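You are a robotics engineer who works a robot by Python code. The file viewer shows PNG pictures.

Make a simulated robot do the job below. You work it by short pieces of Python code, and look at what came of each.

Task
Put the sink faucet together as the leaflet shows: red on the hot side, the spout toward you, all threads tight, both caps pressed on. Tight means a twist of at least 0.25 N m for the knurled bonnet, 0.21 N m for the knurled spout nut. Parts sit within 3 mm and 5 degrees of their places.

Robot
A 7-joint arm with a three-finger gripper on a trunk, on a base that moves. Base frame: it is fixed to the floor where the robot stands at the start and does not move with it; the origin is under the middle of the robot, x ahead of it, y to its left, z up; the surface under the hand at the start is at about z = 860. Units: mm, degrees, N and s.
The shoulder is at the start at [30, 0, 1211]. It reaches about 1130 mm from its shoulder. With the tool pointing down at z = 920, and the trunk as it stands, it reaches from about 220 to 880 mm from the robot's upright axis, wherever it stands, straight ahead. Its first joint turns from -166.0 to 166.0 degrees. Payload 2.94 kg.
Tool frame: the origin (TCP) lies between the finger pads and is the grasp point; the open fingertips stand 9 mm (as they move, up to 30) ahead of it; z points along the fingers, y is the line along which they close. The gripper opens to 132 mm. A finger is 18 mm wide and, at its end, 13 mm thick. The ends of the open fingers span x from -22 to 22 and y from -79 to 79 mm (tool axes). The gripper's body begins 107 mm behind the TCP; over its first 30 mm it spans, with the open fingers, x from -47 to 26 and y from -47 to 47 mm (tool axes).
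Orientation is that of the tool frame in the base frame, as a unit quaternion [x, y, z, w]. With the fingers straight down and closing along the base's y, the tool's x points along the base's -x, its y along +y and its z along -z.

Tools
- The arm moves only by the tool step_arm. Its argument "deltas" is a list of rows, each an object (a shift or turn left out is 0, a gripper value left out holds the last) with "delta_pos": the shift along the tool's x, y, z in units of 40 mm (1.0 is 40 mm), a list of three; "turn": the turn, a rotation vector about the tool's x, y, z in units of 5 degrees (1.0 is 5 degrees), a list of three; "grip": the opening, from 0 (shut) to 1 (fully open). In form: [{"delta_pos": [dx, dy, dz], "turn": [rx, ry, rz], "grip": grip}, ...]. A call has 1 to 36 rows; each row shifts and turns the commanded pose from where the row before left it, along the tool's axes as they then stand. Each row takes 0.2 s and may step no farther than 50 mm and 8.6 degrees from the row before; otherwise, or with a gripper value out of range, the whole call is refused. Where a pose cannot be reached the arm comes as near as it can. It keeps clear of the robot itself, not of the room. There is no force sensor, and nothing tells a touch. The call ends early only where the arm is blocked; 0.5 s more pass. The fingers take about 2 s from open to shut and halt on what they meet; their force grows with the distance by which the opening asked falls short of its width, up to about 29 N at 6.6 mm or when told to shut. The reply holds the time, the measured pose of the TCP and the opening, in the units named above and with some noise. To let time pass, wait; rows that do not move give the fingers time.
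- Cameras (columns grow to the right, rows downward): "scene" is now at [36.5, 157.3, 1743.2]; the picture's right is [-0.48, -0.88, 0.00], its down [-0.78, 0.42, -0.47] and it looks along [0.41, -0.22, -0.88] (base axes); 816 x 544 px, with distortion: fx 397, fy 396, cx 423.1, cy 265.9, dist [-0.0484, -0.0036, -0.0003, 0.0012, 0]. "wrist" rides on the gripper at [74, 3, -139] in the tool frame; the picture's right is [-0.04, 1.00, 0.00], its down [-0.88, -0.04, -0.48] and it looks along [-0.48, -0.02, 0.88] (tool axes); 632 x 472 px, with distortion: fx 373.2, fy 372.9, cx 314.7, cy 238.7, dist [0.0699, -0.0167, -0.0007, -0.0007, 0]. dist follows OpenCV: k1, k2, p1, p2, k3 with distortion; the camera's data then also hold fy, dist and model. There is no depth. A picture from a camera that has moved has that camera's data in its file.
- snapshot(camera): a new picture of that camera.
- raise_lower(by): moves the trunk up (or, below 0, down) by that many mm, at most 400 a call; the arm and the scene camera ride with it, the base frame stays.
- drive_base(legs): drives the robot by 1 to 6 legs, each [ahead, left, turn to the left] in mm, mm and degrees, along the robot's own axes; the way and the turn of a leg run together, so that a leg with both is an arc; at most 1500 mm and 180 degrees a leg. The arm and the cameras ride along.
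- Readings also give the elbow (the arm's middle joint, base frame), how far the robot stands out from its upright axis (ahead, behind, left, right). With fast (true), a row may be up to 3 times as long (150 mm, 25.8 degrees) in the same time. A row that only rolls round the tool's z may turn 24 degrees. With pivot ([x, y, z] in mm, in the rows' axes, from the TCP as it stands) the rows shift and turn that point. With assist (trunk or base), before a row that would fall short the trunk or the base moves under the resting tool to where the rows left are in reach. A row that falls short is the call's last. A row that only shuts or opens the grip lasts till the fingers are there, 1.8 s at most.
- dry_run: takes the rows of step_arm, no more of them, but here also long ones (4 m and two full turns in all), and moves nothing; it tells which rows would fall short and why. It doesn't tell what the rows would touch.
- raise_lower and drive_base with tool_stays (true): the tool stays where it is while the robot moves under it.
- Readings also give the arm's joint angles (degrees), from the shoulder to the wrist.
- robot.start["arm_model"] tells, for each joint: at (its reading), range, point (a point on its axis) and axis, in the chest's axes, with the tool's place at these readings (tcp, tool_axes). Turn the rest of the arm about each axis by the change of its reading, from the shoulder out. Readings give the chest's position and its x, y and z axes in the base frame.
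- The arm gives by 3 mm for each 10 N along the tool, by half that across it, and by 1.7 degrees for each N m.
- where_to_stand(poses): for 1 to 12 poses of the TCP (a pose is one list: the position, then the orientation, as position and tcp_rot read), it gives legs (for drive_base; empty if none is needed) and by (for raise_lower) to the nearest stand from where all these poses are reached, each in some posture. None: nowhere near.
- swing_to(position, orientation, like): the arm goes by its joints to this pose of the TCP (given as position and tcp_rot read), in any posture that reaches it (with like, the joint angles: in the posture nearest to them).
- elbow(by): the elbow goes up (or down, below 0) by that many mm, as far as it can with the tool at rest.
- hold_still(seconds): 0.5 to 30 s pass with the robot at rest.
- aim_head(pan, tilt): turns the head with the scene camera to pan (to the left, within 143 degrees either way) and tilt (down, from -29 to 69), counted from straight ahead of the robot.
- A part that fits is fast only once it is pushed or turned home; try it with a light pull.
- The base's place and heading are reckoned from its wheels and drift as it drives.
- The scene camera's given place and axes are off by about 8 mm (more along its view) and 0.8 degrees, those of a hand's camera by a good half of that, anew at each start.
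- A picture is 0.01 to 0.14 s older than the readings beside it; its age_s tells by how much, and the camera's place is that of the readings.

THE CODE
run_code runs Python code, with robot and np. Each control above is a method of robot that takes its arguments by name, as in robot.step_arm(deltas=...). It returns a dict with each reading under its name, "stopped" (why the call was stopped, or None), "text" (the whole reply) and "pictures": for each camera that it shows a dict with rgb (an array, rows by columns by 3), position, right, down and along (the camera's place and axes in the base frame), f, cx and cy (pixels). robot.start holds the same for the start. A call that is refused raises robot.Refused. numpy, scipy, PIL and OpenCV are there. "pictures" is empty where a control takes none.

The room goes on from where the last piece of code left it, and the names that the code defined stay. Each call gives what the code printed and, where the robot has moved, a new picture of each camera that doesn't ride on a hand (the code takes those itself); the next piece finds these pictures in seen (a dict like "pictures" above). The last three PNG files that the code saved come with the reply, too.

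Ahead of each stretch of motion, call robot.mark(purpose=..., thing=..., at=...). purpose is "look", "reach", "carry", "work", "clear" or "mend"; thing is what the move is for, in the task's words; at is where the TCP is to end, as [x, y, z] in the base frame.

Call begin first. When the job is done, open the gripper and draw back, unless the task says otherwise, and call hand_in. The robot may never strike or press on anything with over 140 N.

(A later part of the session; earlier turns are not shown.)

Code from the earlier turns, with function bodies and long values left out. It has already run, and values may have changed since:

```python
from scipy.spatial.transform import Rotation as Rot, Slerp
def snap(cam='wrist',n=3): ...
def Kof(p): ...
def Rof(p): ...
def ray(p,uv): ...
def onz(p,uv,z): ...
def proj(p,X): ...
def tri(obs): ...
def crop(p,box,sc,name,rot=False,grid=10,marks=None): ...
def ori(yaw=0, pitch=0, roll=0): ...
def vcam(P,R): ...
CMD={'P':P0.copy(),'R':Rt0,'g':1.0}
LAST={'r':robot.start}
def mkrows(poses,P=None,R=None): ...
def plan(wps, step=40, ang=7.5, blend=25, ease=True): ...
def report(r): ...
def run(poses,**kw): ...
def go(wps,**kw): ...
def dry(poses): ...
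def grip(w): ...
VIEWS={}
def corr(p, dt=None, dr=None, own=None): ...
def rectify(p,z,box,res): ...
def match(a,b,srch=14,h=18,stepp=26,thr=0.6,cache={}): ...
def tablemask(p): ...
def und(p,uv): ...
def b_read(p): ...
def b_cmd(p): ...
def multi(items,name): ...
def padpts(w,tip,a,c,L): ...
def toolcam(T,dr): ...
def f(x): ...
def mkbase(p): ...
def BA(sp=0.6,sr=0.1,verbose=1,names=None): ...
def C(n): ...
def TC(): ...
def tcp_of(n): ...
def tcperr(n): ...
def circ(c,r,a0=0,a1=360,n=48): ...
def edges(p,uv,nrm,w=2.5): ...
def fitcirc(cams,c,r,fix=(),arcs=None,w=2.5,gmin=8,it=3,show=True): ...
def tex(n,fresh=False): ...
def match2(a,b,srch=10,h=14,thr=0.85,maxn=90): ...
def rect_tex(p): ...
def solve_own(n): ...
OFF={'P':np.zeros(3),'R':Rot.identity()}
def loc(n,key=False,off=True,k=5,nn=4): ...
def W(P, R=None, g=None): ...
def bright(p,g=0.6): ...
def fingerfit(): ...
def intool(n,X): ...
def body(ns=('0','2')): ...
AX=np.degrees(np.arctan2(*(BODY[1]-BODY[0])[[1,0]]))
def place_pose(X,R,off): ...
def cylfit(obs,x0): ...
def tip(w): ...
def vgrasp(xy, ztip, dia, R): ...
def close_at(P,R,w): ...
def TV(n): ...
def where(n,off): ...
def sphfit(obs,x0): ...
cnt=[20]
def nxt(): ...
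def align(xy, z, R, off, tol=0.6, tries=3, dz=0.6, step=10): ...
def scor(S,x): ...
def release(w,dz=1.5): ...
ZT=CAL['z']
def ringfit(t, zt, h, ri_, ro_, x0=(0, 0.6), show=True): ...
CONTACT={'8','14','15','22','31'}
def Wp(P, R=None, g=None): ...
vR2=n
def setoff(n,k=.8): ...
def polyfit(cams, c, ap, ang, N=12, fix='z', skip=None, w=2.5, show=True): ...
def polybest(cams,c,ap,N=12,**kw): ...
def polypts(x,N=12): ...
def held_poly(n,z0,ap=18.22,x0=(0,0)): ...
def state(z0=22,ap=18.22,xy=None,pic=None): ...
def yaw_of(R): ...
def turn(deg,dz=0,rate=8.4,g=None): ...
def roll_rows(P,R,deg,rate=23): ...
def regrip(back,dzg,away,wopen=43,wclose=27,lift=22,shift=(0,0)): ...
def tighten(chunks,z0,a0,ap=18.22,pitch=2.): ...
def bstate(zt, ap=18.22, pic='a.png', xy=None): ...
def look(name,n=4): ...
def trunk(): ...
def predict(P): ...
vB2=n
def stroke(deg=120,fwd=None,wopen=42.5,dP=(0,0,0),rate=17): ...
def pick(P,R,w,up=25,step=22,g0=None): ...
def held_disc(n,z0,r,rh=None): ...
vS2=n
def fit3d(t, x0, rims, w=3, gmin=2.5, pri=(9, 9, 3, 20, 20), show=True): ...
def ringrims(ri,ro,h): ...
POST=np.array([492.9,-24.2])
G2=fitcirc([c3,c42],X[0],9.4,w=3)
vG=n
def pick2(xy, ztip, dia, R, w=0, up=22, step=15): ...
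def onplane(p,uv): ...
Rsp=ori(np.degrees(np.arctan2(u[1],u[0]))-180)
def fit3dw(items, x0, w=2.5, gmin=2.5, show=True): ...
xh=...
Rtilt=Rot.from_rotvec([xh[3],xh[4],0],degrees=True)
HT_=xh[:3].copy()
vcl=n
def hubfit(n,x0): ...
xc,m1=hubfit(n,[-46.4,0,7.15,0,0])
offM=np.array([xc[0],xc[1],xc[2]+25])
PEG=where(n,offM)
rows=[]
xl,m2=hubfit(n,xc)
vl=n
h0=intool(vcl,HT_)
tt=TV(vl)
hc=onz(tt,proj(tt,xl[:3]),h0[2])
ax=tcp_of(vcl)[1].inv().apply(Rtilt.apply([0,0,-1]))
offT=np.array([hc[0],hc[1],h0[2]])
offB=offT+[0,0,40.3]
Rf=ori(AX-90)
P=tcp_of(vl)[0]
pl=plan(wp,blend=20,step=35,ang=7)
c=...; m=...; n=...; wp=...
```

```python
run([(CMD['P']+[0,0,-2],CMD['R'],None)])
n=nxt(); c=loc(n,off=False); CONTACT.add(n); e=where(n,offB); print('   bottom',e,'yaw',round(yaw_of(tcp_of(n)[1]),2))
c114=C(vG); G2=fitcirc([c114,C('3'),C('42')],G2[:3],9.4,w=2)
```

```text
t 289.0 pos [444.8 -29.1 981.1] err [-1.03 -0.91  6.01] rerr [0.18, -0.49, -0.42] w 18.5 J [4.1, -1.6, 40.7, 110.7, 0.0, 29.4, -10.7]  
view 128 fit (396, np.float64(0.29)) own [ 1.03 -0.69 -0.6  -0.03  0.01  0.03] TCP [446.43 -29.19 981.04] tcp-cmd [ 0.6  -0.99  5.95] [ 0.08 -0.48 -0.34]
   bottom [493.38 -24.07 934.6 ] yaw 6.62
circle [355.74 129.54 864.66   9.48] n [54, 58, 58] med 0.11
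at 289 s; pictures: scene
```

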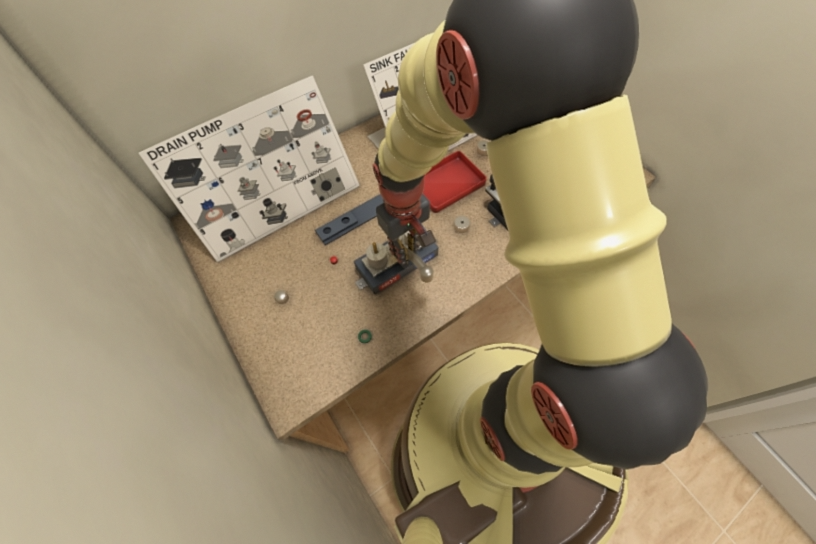

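```python
robot.mark(purpose='clear',thing='spout',at=[446,-29,1042])
P=CMD['P']+[0,0,2.5]; run([(P,CMD['R'],None),(P,CMD['R'],33/132),(P,CMD['R'],None)])
robot.mark(purpose='reach',thing='green O-ring',at=[*G2[:2],890])
wp=[W([446.4,-29.2,1042],Rf),W([440,0,1046],Rf,43),Wp([365,115,975],Rf),Wp([*G2[:2],930],Rf)]
pl=plan(wp,blend=10); dry(pl); run(pl); print(trunk())
n=nxt(); c=loc(n,key=True); setoff(n,1)
G2=fitcirc([c,c114],G2[:3],9.4,w=2.5)
ng=pick2(G2[:2],ZT+1.0,31,Rf,up=18)
zt=tcp_of(ng)[0][2]-864.8; xg,m=fit3d(TV(ng),[0,.3,zt,0,0],ringrims(9.4,15.5,5.9)); print(zt)
crop(bright(TV(ng),.7),(255,160,355,255),6,'b.png',marks=m)
crop(bright(c,.8),(0,0,632,472),2,'a.png',grid=20)
```

```text
t 290.1 pos [445.5 -29.3 981.6] err [-0.33 -1.11  4.01] rerr [0.28, -0.14, -0.31] w 32.4 J [4.3, -1.3, 40.5, 110.4, 0.4, 30.0, -11.2]  
every row is in reach
t 292.4 pos [356.6 130.5 928.9] err [2.14 0.09 4.23] rerr [0.01, -0.11, -0.37] w 42.3 J [-21.6, -2.7, 46.4, 117.2, 0.0, 18.7, 15.4]  
6.0
view 129 fit (401, np.float64(0.3)) own [ 1.18 -0.16 -0.74 -0.03  0.07  0.01] TCP [358.16 130.12 928.55] tcp-cmd [ 3.7  -0.29  3.88] [-0.04  0.03 -0.43]
circle [355.8  129.54 864.77   9.48] n [60, 55] med 0.1
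t 293.5 pos [352.8 130.  890. ] err [0.67 0.43 2.98] rerr [0.11, -0.1, -0.62] w 42.3 J [-21.7, 0.3, 49.4, 115.6, 0.6, 14.4, 15.1]  
view 130 fit (398, np.float64(0.32)) own [ 0.78 -0.53 -0.16  0.05  0.09  0.04] TCP [353.59 129.55 889.97] tcp-cmd [ 1.46 -0.02  2.95] [ 0.11  0.01 -0.61]
   to go [ 2.24 -0.27  0.23]
t 294.8 pos [354.9 129.8 890.6] err [0.58 0.45 3.22] rerr [0.03, 0.12, -0.44] w 29.4 J [-21.6, 0.5, 49.2, 115.2, 0.3, 15.0, 14.8]  
view 131 fit (400, np.float64(0.3)) own [ 0.8  -0.57  0.16  0.05  0.03  0.09] TCP [356.03 129.57 891.41] tcp-cmd [1.72 0.21 4.04] [ 0.04  0.13 -0.29]
pose [-0.11  0.55 27.04 -0.95 -1.13] n [70, 39, 22, 9] med 0.13
26.613377758355
at 295 s; pictures: scene, b.png, a.png
```

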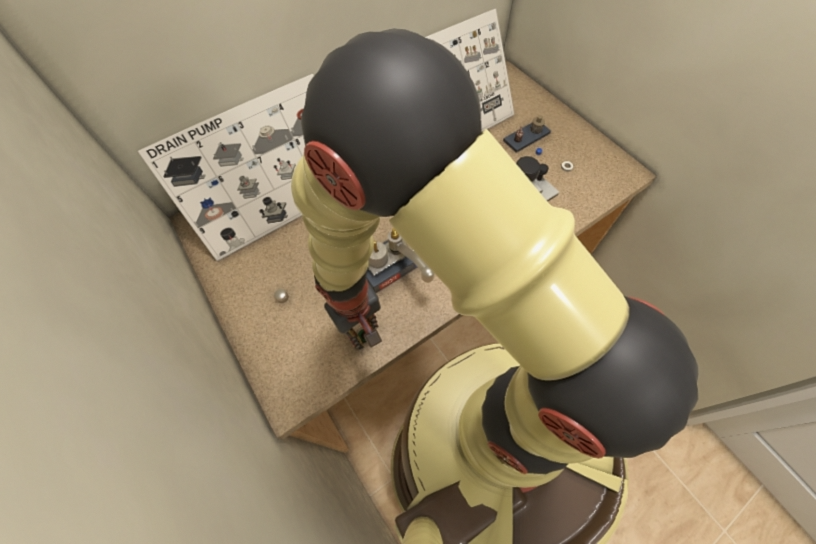

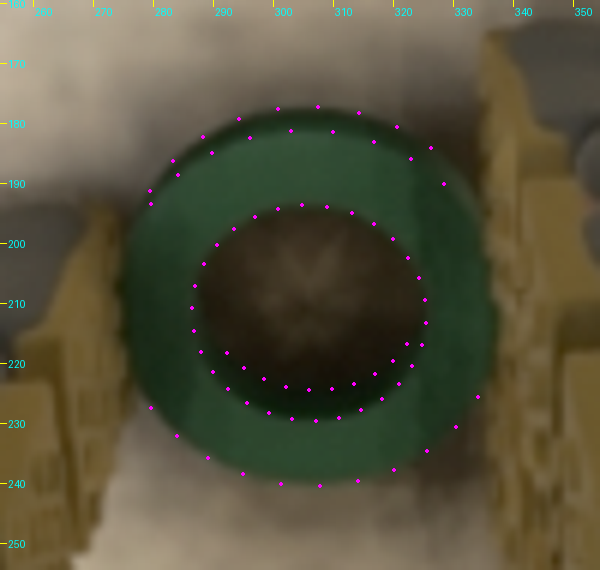

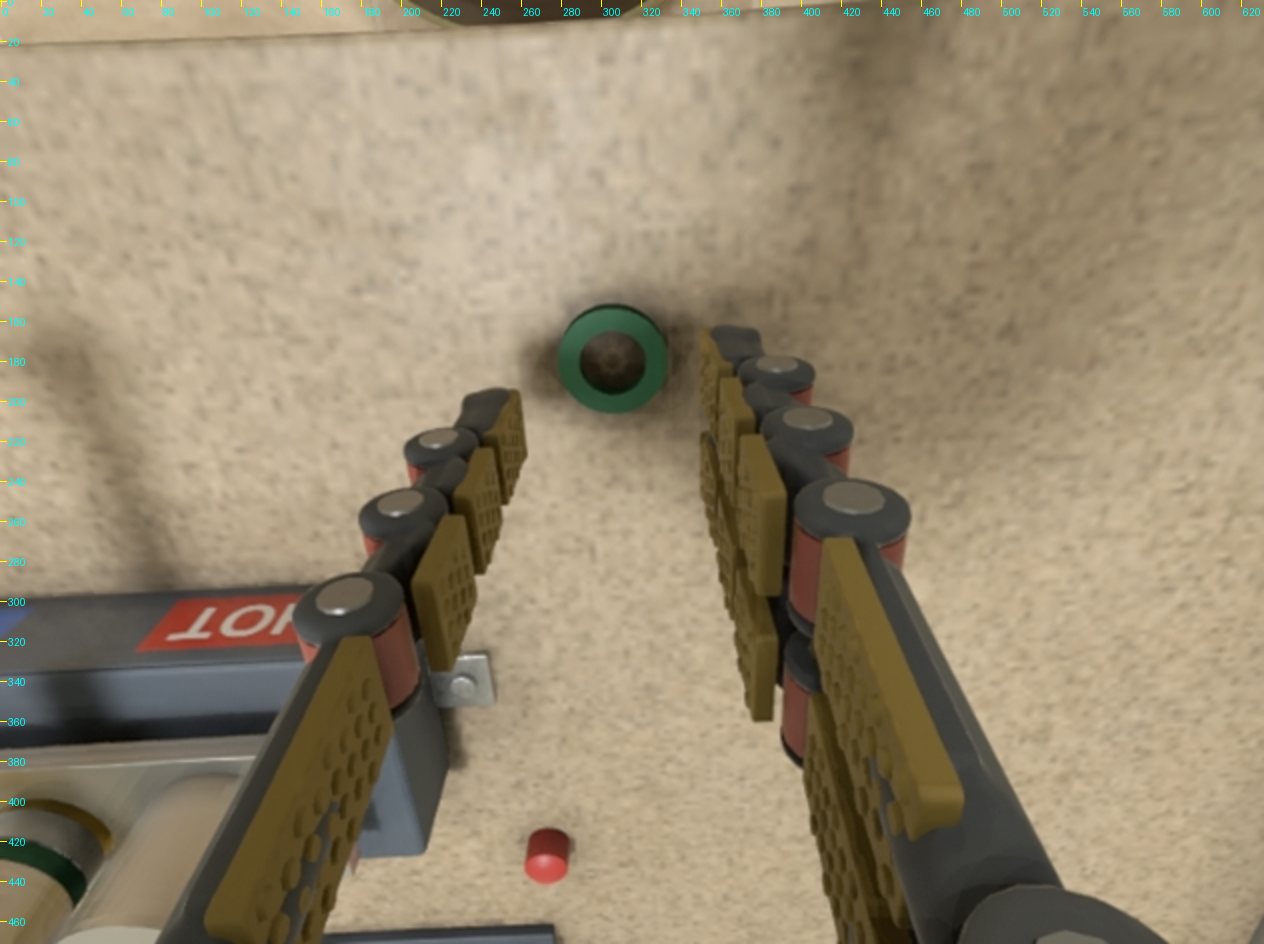

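```python
robot.mark(purpose='carry',thing='green O-ring',at=[*POST,1007])
P0_=CMD['P'].copy(); run([(P0_+[0,0,3],CMD['R'],None),(P0_+[0,0,10],CMD['R'],None),(P0_+[0,0,22],CMD['R'],None)])
n=nxt(); loc(n); x,m=fit3d(TV(n),xg,ringrims(9.4,15.5,5.9))
assert abs(x[2]-xg[2])<1.5 and abs(x[4])<5
off=np.array([-.05,.55,32.6]); P=tcp_of(n)[0]
wp=[W([380,115,1020],Rf),Wp(place_pose([*POST,1026],Rf,off)+[-25,40,0],Rf),Wp(place_pose([*POST,1010],Rf,off),Rf),Wp(place_pose([*POST,996],Rf,off),Rf)]
pl=plan(wp,blend=20); run(pl); print(trunk())
n=nxt(); c=loc(n,key=True); t=TV(n); x,m=fit3d(t,xg,ringrims(9.4,15.5,5.9)); print(where(n,off),POST)
crop(bright(c,.8),(0,0,632,472),2.2,'a.png',grid=20,marks=np.r_[m,proj(c,np.array([[POST[0]+s*np.cos(np.radians(AX+90)),POST[1]+s*np.sin(np.radians(AX+90)),z] for s,z in ((45,983),(62,993),(80,1004))]))])
```

```text
t 295.9 pos [354.1 130.2 913.5] err [-0.22  0.85  4.12] rerr [0.03, 0.12, -0.44] w 29.4 J [-21.7, -2.0, 47.3, 116.8, 0.3, 17.7, 15.0]  
view 132 fit (400, np.float64(0.32)) own [ 0.58 -0.41 -0.09  0.04 -0.01  0.11] TCP [354.84 129.77 913.76] tcp-cmd [0.52 0.42 4.39] [ 0.07  0.06 -0.27]
pose [-0.08  0.62 27.04  0.15 -1.61] n [62, 33, 20, 23] med 0.23
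t 298.1 pos [ 492.1  -26.2 1033.3] err [-0.41 -2.25  6.42] rerr [0.0, 0.0, -0.25] w 29.4 J [3.4, 0.3, 34.6, 105.7, 0.1, 39.3, -9.9]  
1.0
view 133 fit (384, np.float64(0.26)) own [ 0.27 -0.23 -0.19  0.08 -0.01  0.06] TCP [ 492.18  -26.1  1032.62] tcp-cmd [-0.34 -2.15  5.74] [ 0.    0.02 -0.1 ]
pose [-0.19  0.53 27.15 -0.52 -1.64] n [58, 42, 17, 23] med 0.22
[ 492.15  -25.55 1000.02] [492.9 -24.2]
at 298 s; pictures: scene, a.png
```

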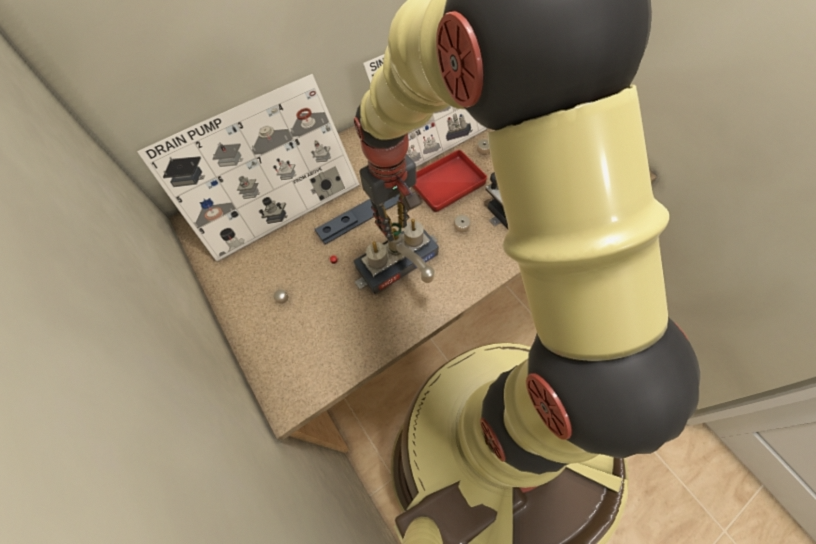

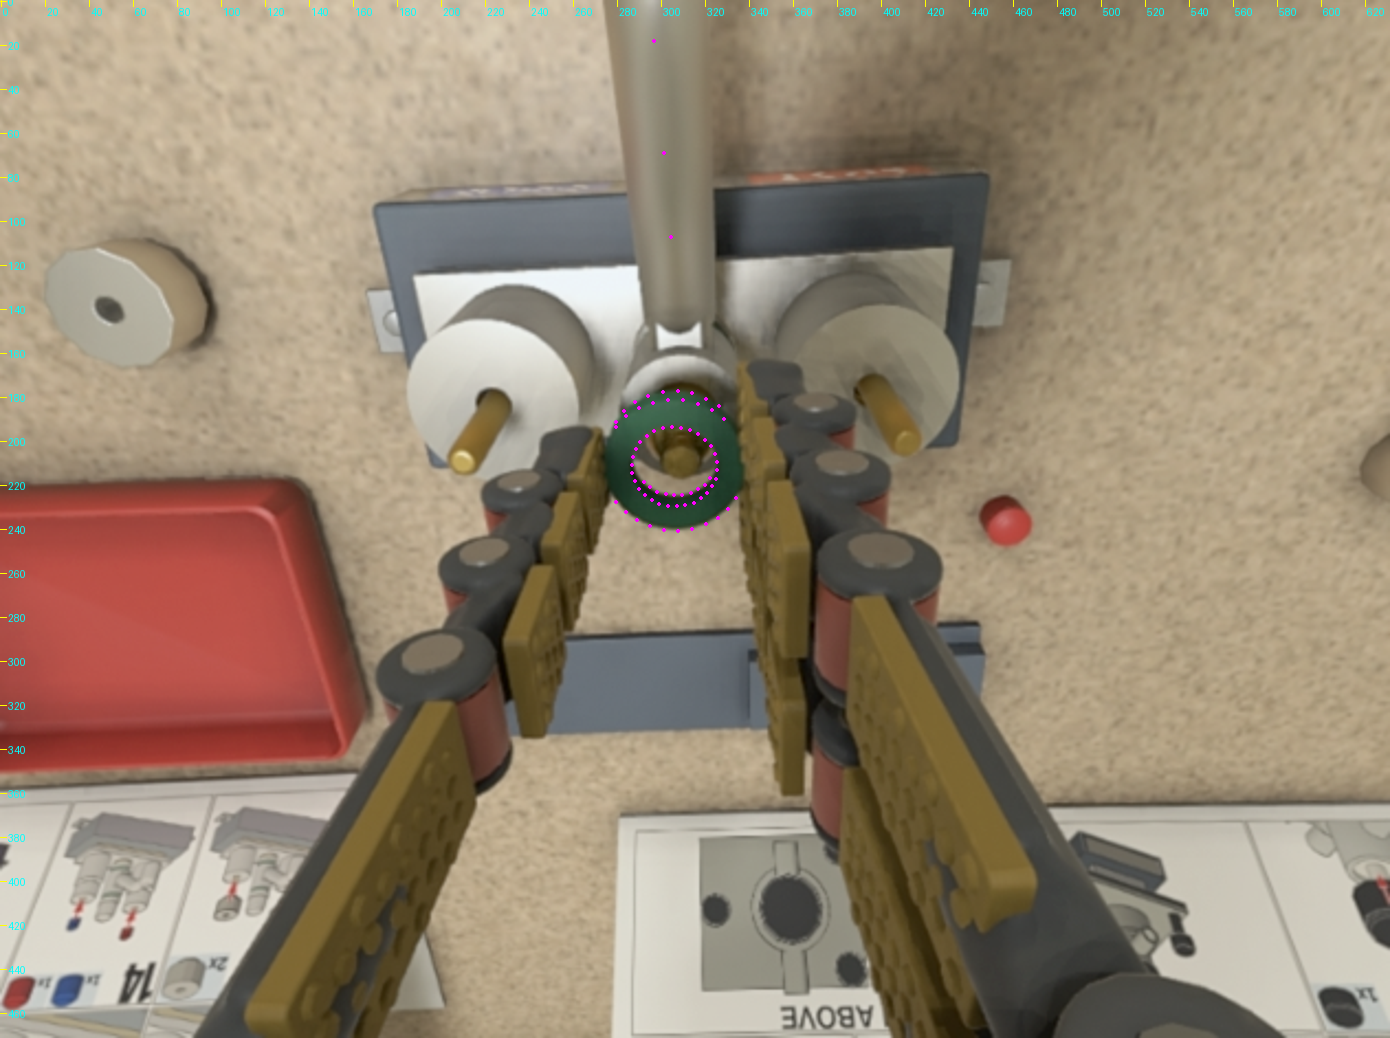

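```python
def predict(P):
    ns=[k for k in VIEWS if k not in CONTACT and k!='1' and 'own' in VIEWS[k]]
    X=np.array([[*VIEWS[k]['Pc'],int(k)] for k in ns]); Y=np.array([tcperr(k)[0] for k in ns])
    def kern(A,B):
        d=((A[:,None,:3]-B[None,:,:3])**2/np.array([250,250,200])**2).sum(-1); dt=np.abs(A[:,None,3]-B[None,:,3])
        return 1.2*np.exp(-d/2)+1+2*np.exp(-dt/60)
    return (kern(np.array([[*P,cnt[0]]],float),X)@np.linalg.solve(kern(X,X)+.5*np.eye(len(X)),Y))[0]
setoff(n,.7)
go([W(place_pose([*POST,991],Rf,off),Rf),W(place_pose([*POST,974.6],Rf,off),Rf)],step=5.5,blend=.5)
n=nxt(); c=loc(n,off=False); CONTACT.add(n); t=TV(n); x,m=fit3d(t,x,[(0,9.4,[(-100,100)]),(0,15.5,[(-50,50),(120,150),(210,240)]),(5.9,15.5,[(-55,50)])]); e=where(n,off); print(e,where(n,x[:3]))
crop(bright(t,.7),(240,130,370,280),6,'b.png',marks=m)
assert e[2]<976.6
cB=C(vB2); X=tri([(cB,(323,323)),(C(vR2),(184,236)),(C(vS2),(59,200.5))]); print(X)
WA2=fitcirc([cB,C(vR2),C(vS2)],X[0],9.4,w=3)
robot.mark(purpose='clear',thing='green O-ring',at=[*POST,1040])
release(39,dz=0.5)
robot.mark(purpose='reach',thing='white washer',at=[*WA2[:2],891])
wp=[W([*POST,1040],Rf),W([500,-150,1095],Rf,44),Wp([528,-520,1097],Rf),Wp([*WA2[:2],1030],Rf),Wp([*WA2[:2],935],Rf)]
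pl=plan(wp,blend=25); dry(pl); run(pl); print(trunk())
n=nxt(); c=loc(n,key=True); vW2=n
WA2=fitcirc([c,cB],WA2[:3],9.4,w=2.5)
crop(bright(c,.8),(0,0,632,472),2,'a.png',grid=20,marks=proj(c,circ(WA2,WA2[3],n=24)))
```

```text
t 299.4 pos [ 492.4  -24.  1007.9] err [-0.69 -1.07  6.1 ] rerr [-0.01, 0.12, -0.28] w 29.4 J [3.1, 2.4, 36.0, 105.1, 0.1, 36.4, -9.6]  
view 134 fit (409, np.float64(0.25)) own [ 0.91 -0.65 -0.38 -0.03 -0.    0.05] TCP [ 493.74  -24.28 1007.83] tcp-cmd [ 0.65 -1.36  6.03] [ 0.01  0.1  -0.16]
pose [-0.57  0.5  28.25 -0.45 -1.48] n [38, 28, 22] med 0.11
[493.67 -23.72 975.23] [494.21 -23.72 979.58]
(array([ 527.72, -588.93,  872.26]), [array([-0.,  0.]), array([-0.5,  0.2]), array([0.6, 0. ])])
circle [ 532.27 -591.5   866.98    9.36] n [60, 60, 60] med 0.12
t 300.6 pos [ 492.1  -23.8 1007.4] err [-0.99 -0.87  5.1 ] rerr [-0.01, 0.12, -0.28] w 39.2 J [3.1, 2.4, 36.1, 105.1, 0.0, 36.3, -9.6]  
every row is in reach
t 305.7 pos [ 531.2 -593.   934. ] err [-1.96 -3.35  3.06] rerr [0.12, -0.11, -0.14] w 43.4 J [49.9, 50.9, 18.6, 52.5, 0.3, 57.7, -56.5]  
1.0
view 135 fit (364, np.float64(0.58)) own [ 0.05 -0.85  0.59  0.08 -0.05 -0.08] TCP [ 531.32 -593.31  935.19] tcp-cmd [-1.83 -3.66  4.25] [ 0.2  -0.12 -0.21]
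circle [ 532.31 -591.54  866.84    9.38] n [60, 60] med 0.07
at 306 s; pictures: scene, b.png, a.png
```

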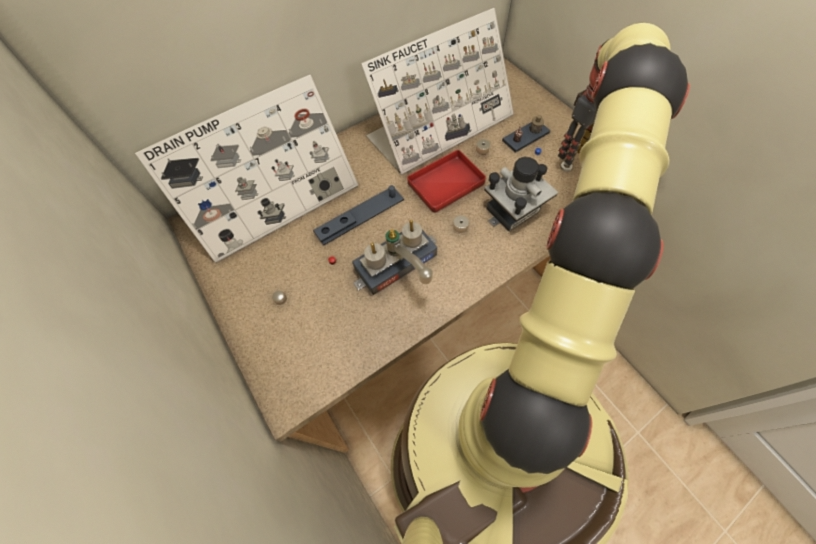

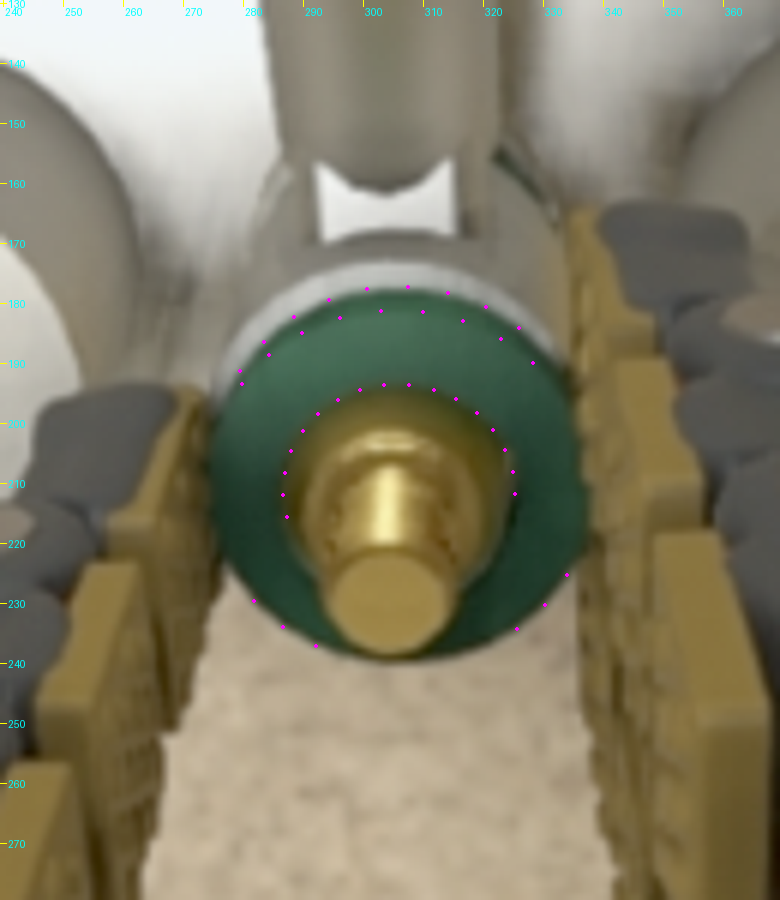

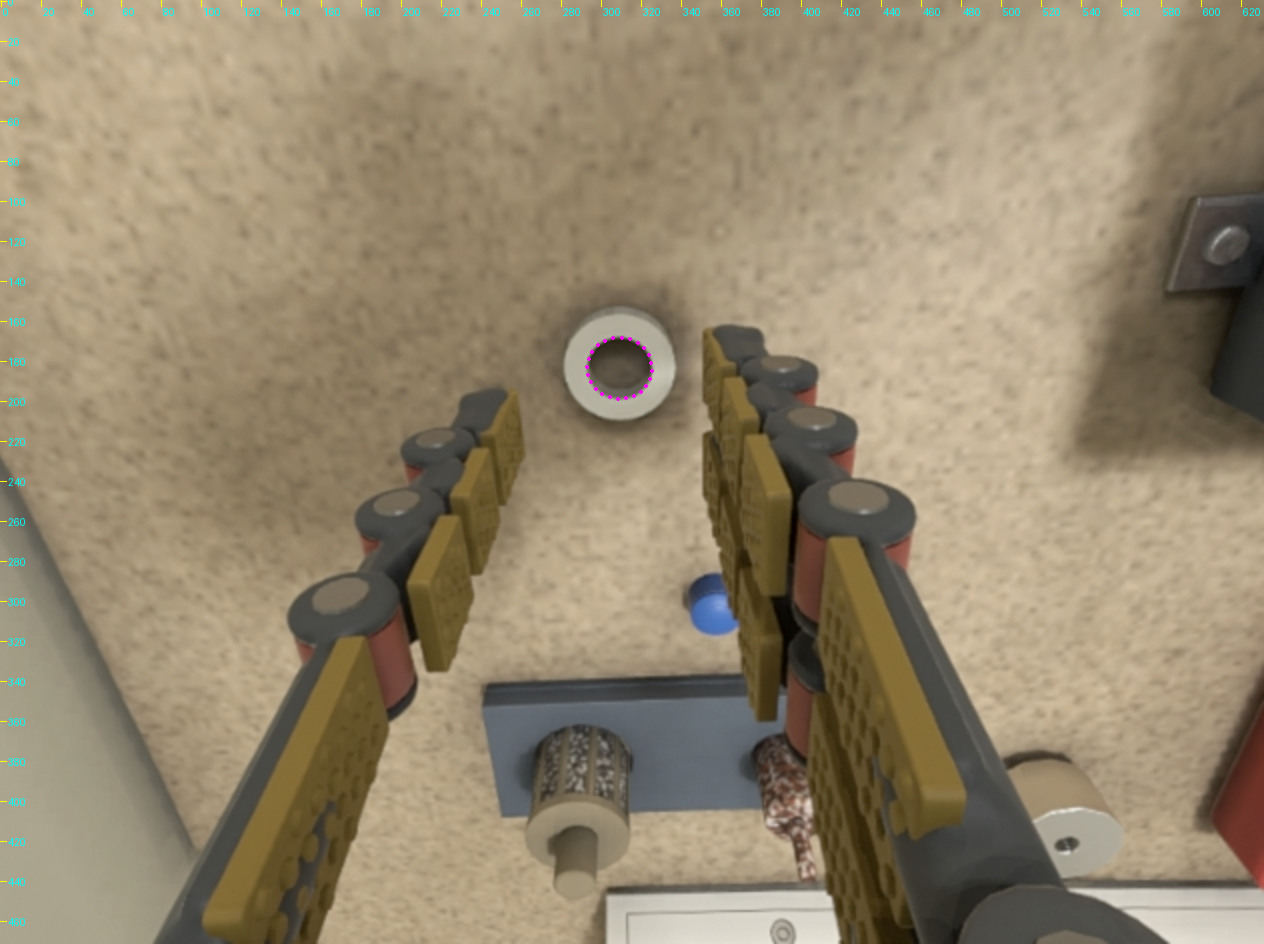

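```python
import inspect
setoff(n,1); ng=pick2(WA2[:2],ZT+1.2,32,Rf)
print(LAST.keys()); print(LAST.get('opening'))
offW=intool(ng,[WA2[0],WA2[1],ZT]); print('off',offW)
crop(C(ng),(150,100,480,400),3,'a.png')
```

```text
t 306.7 pos [ 531.6 -589.4  890.1] err [-2.58 -1.26  3.21] rerr [0.29, -0.02, -0.2] w 43.4 J [49.7, 53.9, 19.7, 51.6, 0.3, 54.6, -56.3]  
view 136 fit (374, np.float64(0.56)) own [ 0.1  -0.89 -0.46  0.07 -0.05 -0.12] TCP [ 532.02 -590.18  889.81] tcp-cmd [-2.16 -2.04  2.92] [ 0.33 -0.08 -0.29]
   to go [ 0.32 -1.62  0.63]
t 308.4 pos [ 531.2 -591.9  890.8] err [-3.25 -2.19  3.36] rerr [0.22, -0.13, -0.23] w 30.6 J [49.8, 54.0, 19.6, 51.5, 0.3, 54.7, -56.4]  
view 137 fit (362, np.float64(0.55)) own [ 0.3  -0.36 -0.01  0.06  0.   -0.07] TCP [ 531.88 -591.83  890.59] tcp-cmd [-2.56 -2.12  3.15] [ 0.32 -0.15 -0.3 ]
dict_keys(['r'])
None
off [-0.37  0.12 31.67]
at 308 s; pictures: scene, a.png
```

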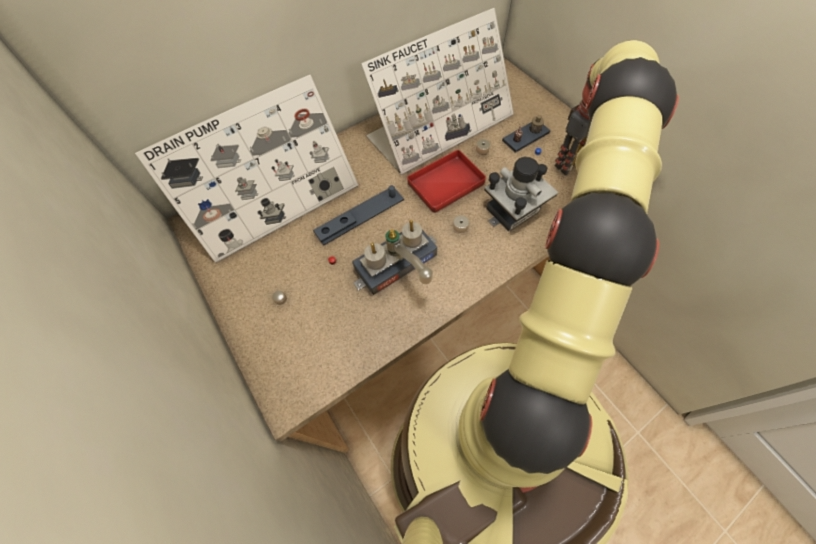

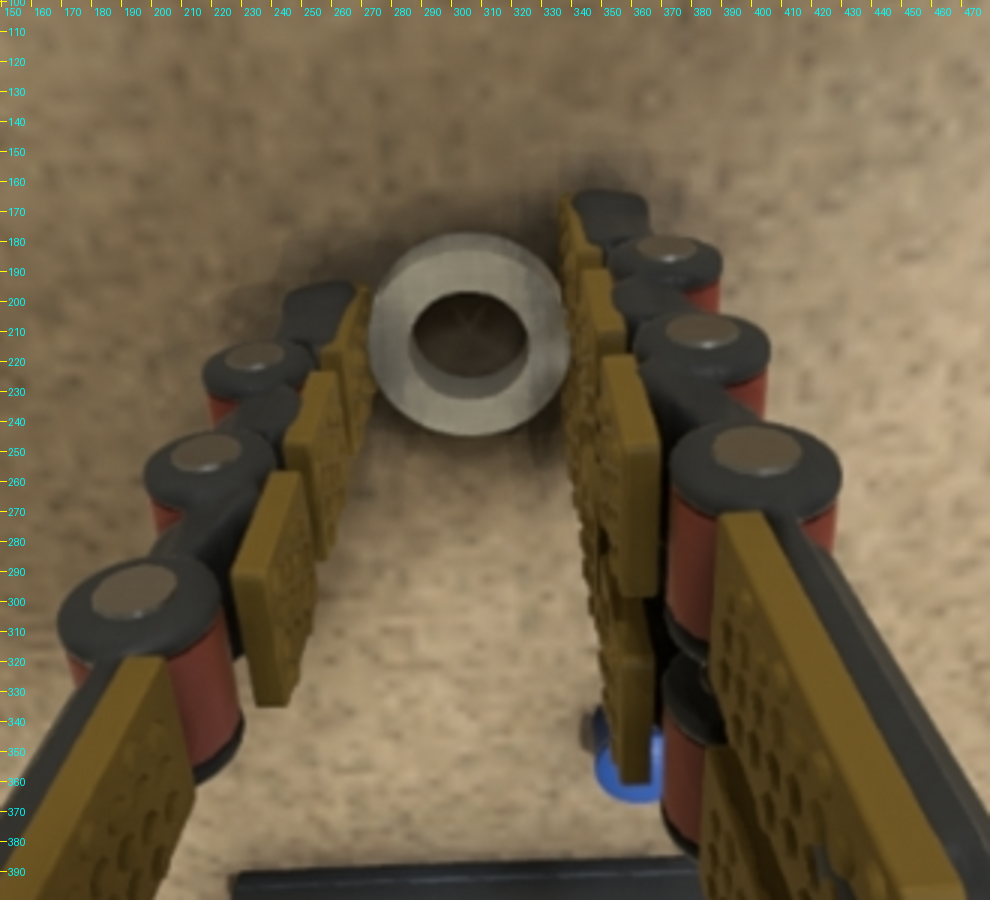

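```python
x0,mk=fit3d(TV(ng),[-.4,.1,23.7,0,0],ringrims(9.42,16.04,8))
Pt=place_pose([*POST,1012],Rf,offW)
robot.mark(purpose='carry',thing='white washer',at=[float(v) for v in place_pose([*POST,981],Rf,offW)])
P0=CMD['P'].copy()
pl=plan([(P0+[0,0,6],None,None)],step=6,ease=False)
sv=dict(CMD); CMD['P']=pl[-1][0]
pl+=plan([(P0+[0,0,90],None,None),Wp([522,-505,1100],Rf),Wp([503,-250,1102],Rf),Wp([Pt[0],Pt[1]-15,1075],Rf),Wp(Pt,Rf)],step=34,blend=50)
CMD.update(sv)
print(len(pl)); 
for p in pl: print(p[0])
dry(pl)
```

```text
pose [ 0.08  0.56 23.01 -0.09  0.01] n [72, 46, 21, 23] med 0.08
24
[ 534.45 -589.71  893.44]
[ 534.45 -589.71  910.13]
[ 534.44 -589.65  943.49]
[ 533.76 -584.33  975.11]
[ 531.98 -570.38 1003.89]
[ 529.49 -550.91 1030.84]
[ 526.98 -531.34 1057.75]
[ 524.47 -509.21 1079.69]
[ 521.95 -482.51 1092.73]
[ 519.42 -451.23 1096.88]
[ 516.88 -417.96 1097.14]
[ 514.34 -384.68 1097.4 ]
[ 511.81 -351.4  1097.66]
[ 509.27 -318.12 1097.93]
[ 506.75 -284.85 1098.06]
[ 504.47 -251.64 1096.92]
[ 502.48 -218.51 1094.27]
[ 500.74 -185.44 1090.22]
[ 499.05 -152.39 1085.91]
[ 497.36 -119.34 1081.6 ]
[ 495.67  -86.28 1077.3 ]
[ 493.98  -53.23 1072.99]
[ 493.16  -30.33 1054.64]
[ 493.1   -23.13 1039.59]
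every row is in reach
at 308 s; pictures: scene
```

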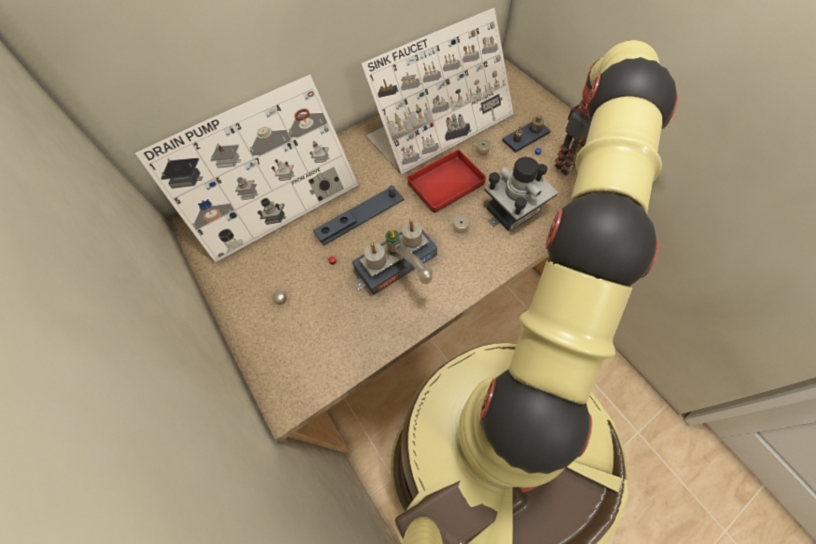

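```python
run(pl); n=nxt(); loc(n)
x1,mk=fit3d(TV(n),x0,ringrims(9.42,16.04,8))
offW=np.array([x1[0],x1[1],x1[2]+8]); print(offW,where(n,offW))
crop(C(n),(150,80,480,380),3,'a.png',marks=mk)
```

```text
t 314.3 pos [ 494.3  -24.9 1043.4] err [ 1.2  -1.77  3.81] rerr [0.01, -0.11, -0.14] w 30.6 J [3.3, -0.4, 34.5, 104.9, 0.3, 40.7, -10.0]  
view 138 fit (398, np.float64(0.24)) own [ 1.   -0.5   0.27  0.07 -0.04 -0.01] TCP [ 495.03  -25.19 1043.27] tcp-cmd [ 1.93 -2.06  3.68] [ 0.14 -0.13 -0.15]
pose [ 0.01  0.57 23.22  0.2  -0.19] n [64, 41, 22, 23] med 0.18
[ 0.01  0.57 31.22] [ 495.03  -24.55 1012.05]
at 314 s; pictures: scene, a.png
```

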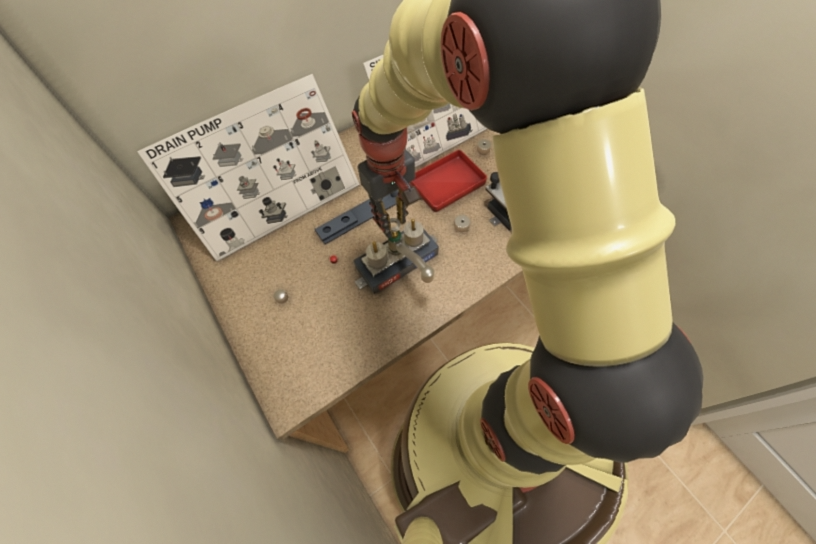

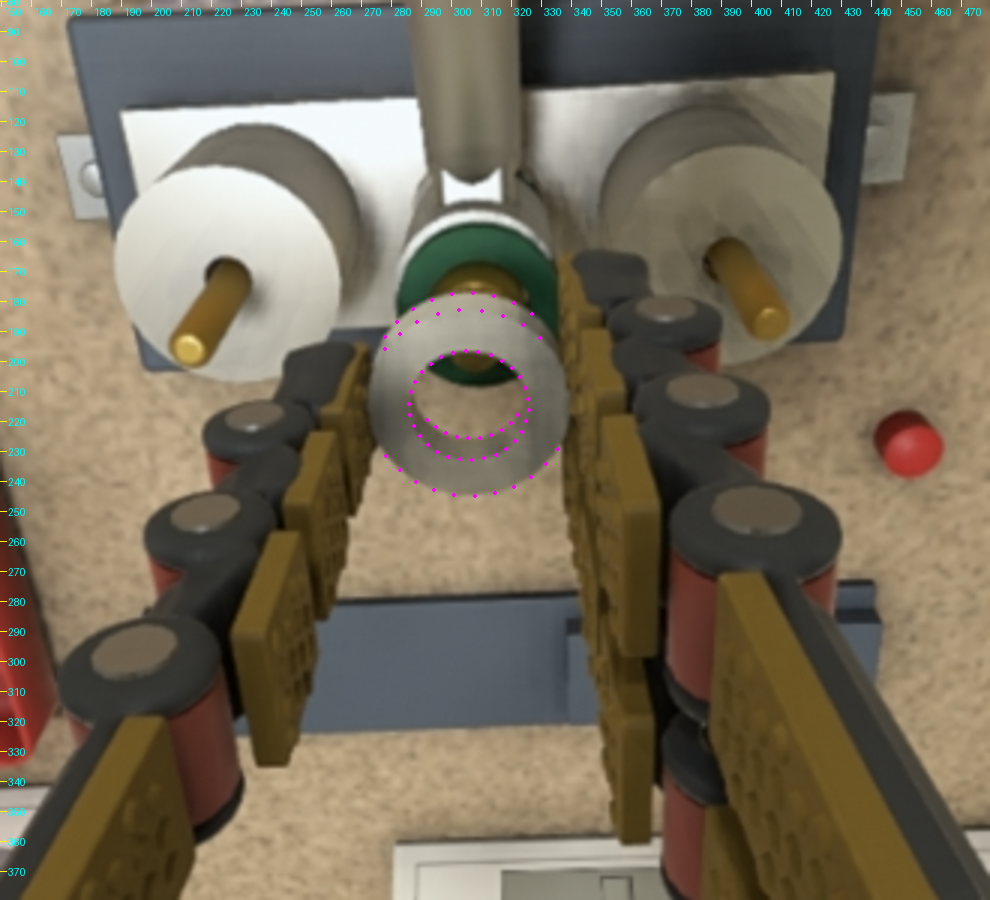

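```python
setoff(n,1)
n,ok=align(np.array(POST),993,Rf,offW,tol=1.5,tries=1,step=10)
crop(C(n),(150,80,480,380),3,'a.png')
```

```text
t 315.3 pos [ 491.8  -24.1 1024.9] err [ 0.75 -1.4   4.36] rerr [0.05, -0.15, -0.19] w 30.6 J [3.2, 0.3, 35.7, 105.2, 0.2, 38.4, -9.8]  
view 139 fit (400, np.float64(0.25)) own [ 0.51 -0.42 -0.24  0.06 -0.01  0.01] TCP [ 491.94  -24.3  1025.48] tcp-cmd [ 0.9  -1.6   4.94] [ 0.13 -0.15 -0.18]
   end [491.93 -23.69 994.26] miss [-0.97  0.51]
at 315 s; pictures: scene, a.png
```

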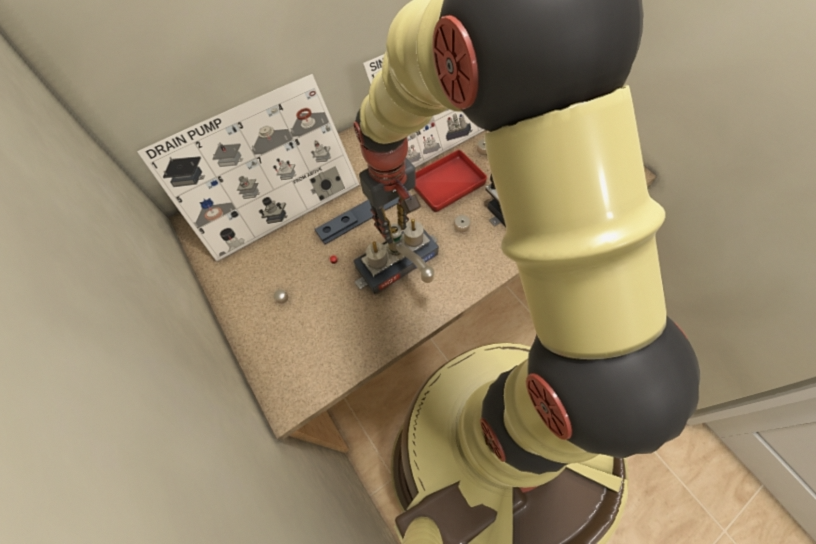

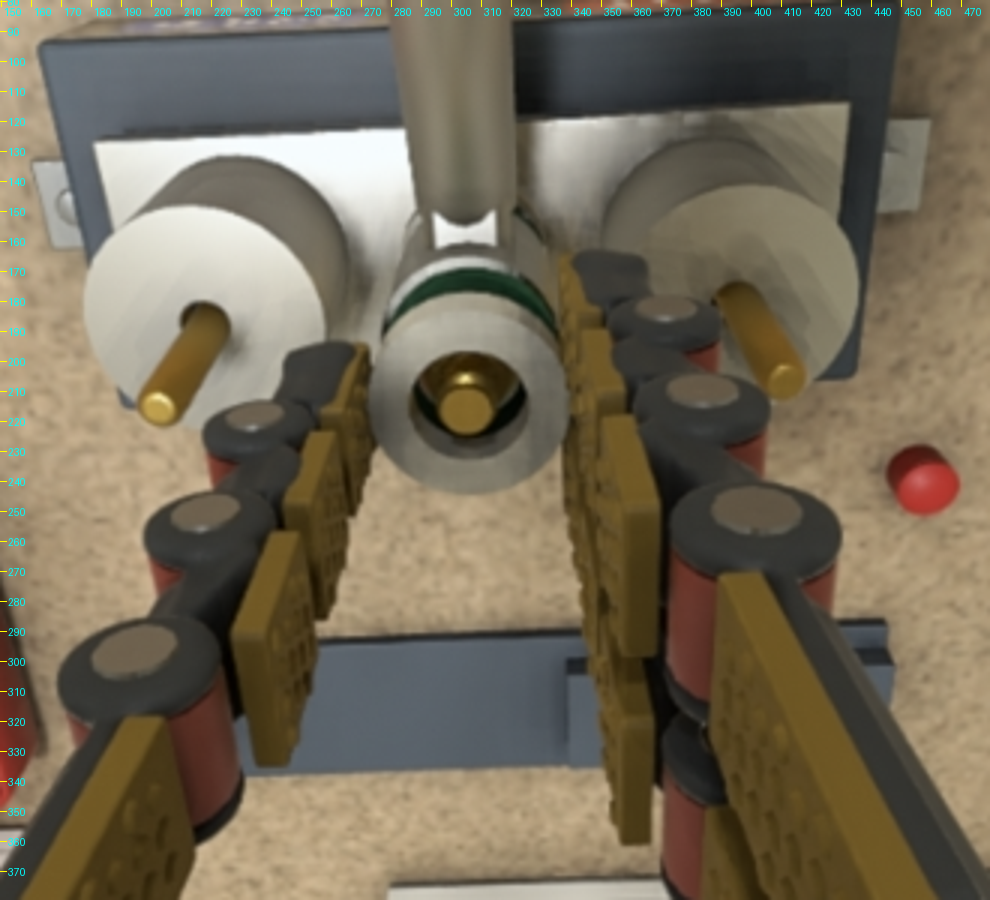

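```python
setoff(n,.8)
go([W(place_pose([*POST,980.3],Rf,offW),Rf)],step=6)
n=nxt(); CONTACT.add(n); loc(n,off=False)
x1,mk=fit3d(TV(n),x1,ringrims(9.42,16.04,8)); print(where(n,[x1[0],x1[1],x1[2]+8]))
crop(C(n),(150,80,480,380),3,'a.png')
```

```text
t 316.5 pos [ 493.   -25.5 1012.2] err [ 0.86 -2.32  5.49] rerr [0.05, -0.27, -0.19] w 30.6 J [3.3, 1.5, 36.5, 104.9, 0.3, 36.8, -9.9]  
view 140 fit (402, np.float64(0.23)) own [ 0.7   0.1  -0.33  0.06  0.02  0.02] TCP [ 493.42  -24.91 1012.31] tcp-cmd [ 1.28 -1.73  5.59] [ 0.14 -0.22 -0.19]
pose [ 0.04  0.57 23.23  0.26  0.66] n [69, 44, 19, 14] med 0.13
[493.42 -24.3  981.08]
at 316 s; pictures: scene, a.png
```

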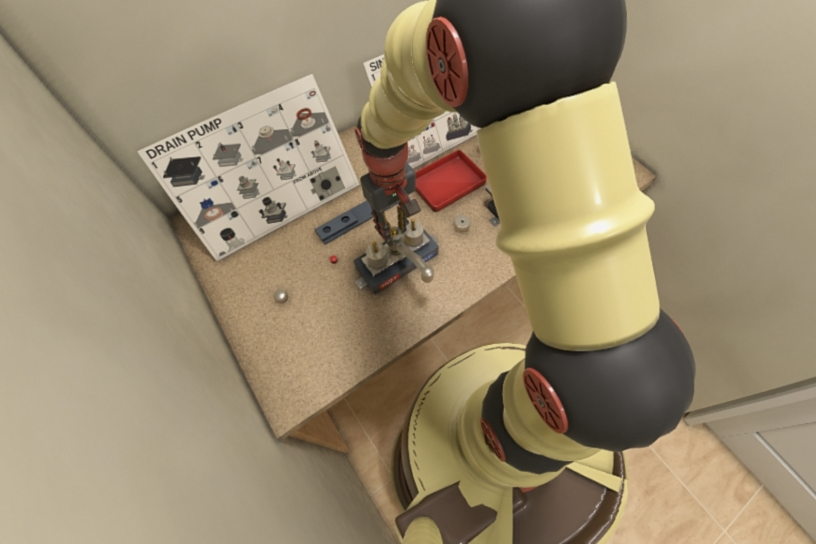

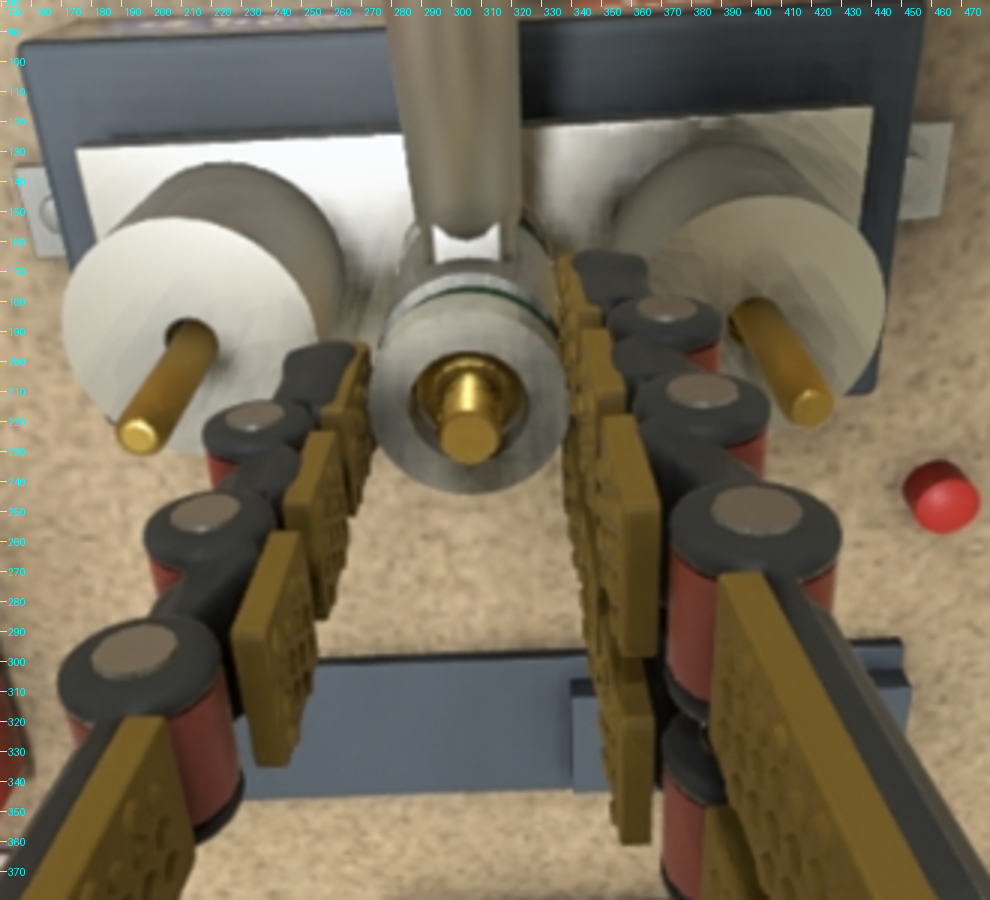

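```python
X=np.array([[535,262,875.]])
cands=[]
for k in VIEWS:
    try:
        c=C(k); uv=proj(c,X)[0]
        if 15<uv[0]<615 and 15<uv[1]<455 and (X[0]-c['position'])@c['along']>0: cands.append((k,uv.round(0),round(np.linalg.norm(X[0]-c['position']))))
    except Exception as e: pass
print(cands)
```

```text
[('3', array([311., 351.]), 340), ('4', array([331., 442.]), 282), ('5', array([329., 449.]), 283), ('19', array([256., 381.]), 367), ('42', array([ 71., 262.]), 408), ('43', array([ 71., 262.]), 408), ('44', array([ 70., 260.]), 409), ('45', array([ 60., 268.]), 399), ('46', array([ 41., 287.]), 380), ('47', array([ 39., 287.]), 381), ('48', array([ 33., 293.]), 376), ('49', array([ 32., 294.]), 374), ('50', array([468., 374.]), 386), ('53', array([ 61., 326.]), 377), ('54', array([360., 408.]), 393), ('58', array([ 53., 319.]), 375), ('59', array([350., 408.]), 393), ('63', array([ 44., 314.]), 374), ('64', array([342., 410.]), 394), ('100', array([293., 362.]), 373), ('104', array([253., 368.]), 423), ('105', array([251., 372.]), 419), ('106', array([248., 382.]), 410), ('107', array([243., 410.]), 392), ('108', array([539.,  77.]), 231), ('109', array([609.,  81.]), 186), ('110', array([259., 396.]), 461), ('111', array([257., 396.]), 461), ('112', array([255., 407.]), 453), ('114', array([123., 302.]), 286), ('115', array([ 83., 355.]), 252), ('116', array([ 83., 355.]), 251), ('117', array([257., 395.]), 466), ('118', array([255., 412.]), 451), ('119', array([249., 454.]), 426), ('129', array([467., 419.]), 342), ('132', array([472., 441.]), 337)]
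at 316 s; pictures: none, as the robot has not moved
```

```python
its=[]
for k in ['4','108','109','114','115']:
    c=C(k); u,v=proj(c,X)[0].round().astype(int); h=int(11000/np.linalg.norm(X[0]-c['position']))
    box=(u-h,v-h,u+h,v+h); its.append((c,box,200/h)); print(k,c['position'].round(0))
multi(its[:3],'a.png'); multi(its[3:],'b.png')
```

```text
4 [ 304.  305. 1030.]
108 [ 644.  250. 1078.]
109 [ 641.  251. 1027.]
114 [ 417.   97. 1076.]
115 [ 419.   99. 1027.]
at 316 s; pictures: a.png, b.png
```

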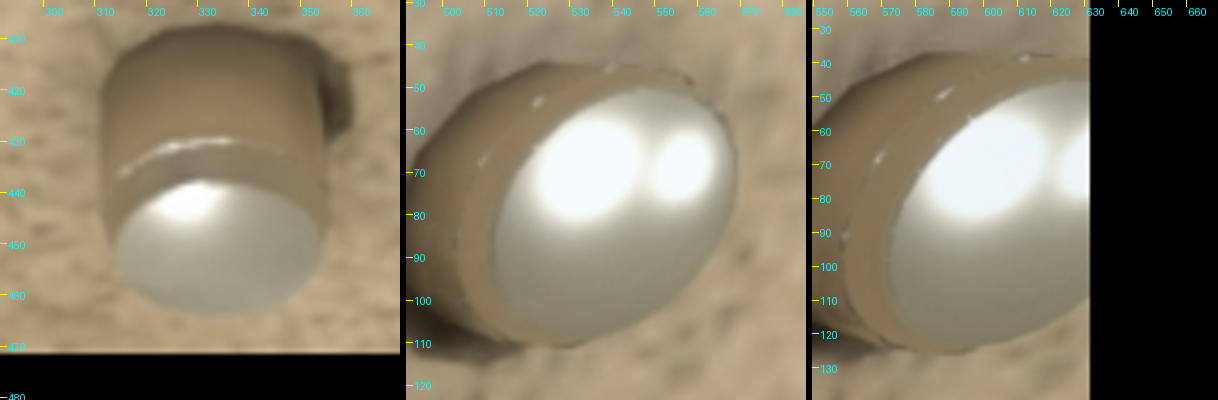

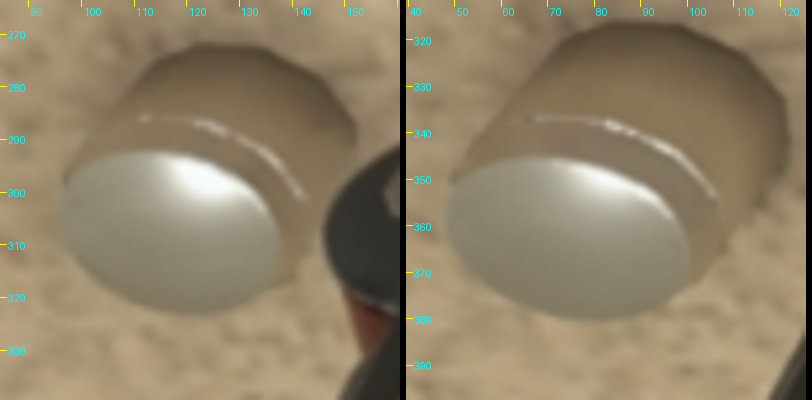

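```python
X0=tri([(C('4'),(334,451)),(C('108'),(540,79)),(C('114'),(117,308)),(C('115'),(75,363))]); print(X0)
X0=np.array(X0[0] if isinstance(X0,tuple) else X0)
cams=[C(k) for k in ['4','108','114','115']]
NT=fitcirc(cams,X0[:3],13,w=3,gmin=2.5)
NT=fitcirc(cams,NT[:3],NT[3],w=2,gmin=2.5)
its=[]
for k in ['4','108','115']:
    c=C(k); u,v=proj(c,X)[0].round().astype(int); h=int(11000/np.linalg.norm(X[0]-c['position']))
    mk=np.r_[proj(c,circ(NT[:3],NT[3],0,360,40)),proj(c,circ([NT[0],NT[1],ZT],15,0,360,40)),proj(c,circ([NT[0],NT[1],NT[2]-6],15,0,360,40))]
    box=(u-h,v-h,u+h,v+h); its.append((c,box,230/h,mk))
multi(its,'a.png')
```

```text
(array([536.93, 262.83, 879.64]), [array([-0.4,  0.2]), array([-0.3,  0.8]), array([ 0.2, -0.2]), array([-0.2, -0. ])])
circle [536.97 263.03 879.85  13.03] n [55, 24, 57, 58] med 0.11
circle [536.97 263.03 879.85  13.03] n [55, 24, 57, 58] med 0.11
at 316 s; pictures: a.png
```

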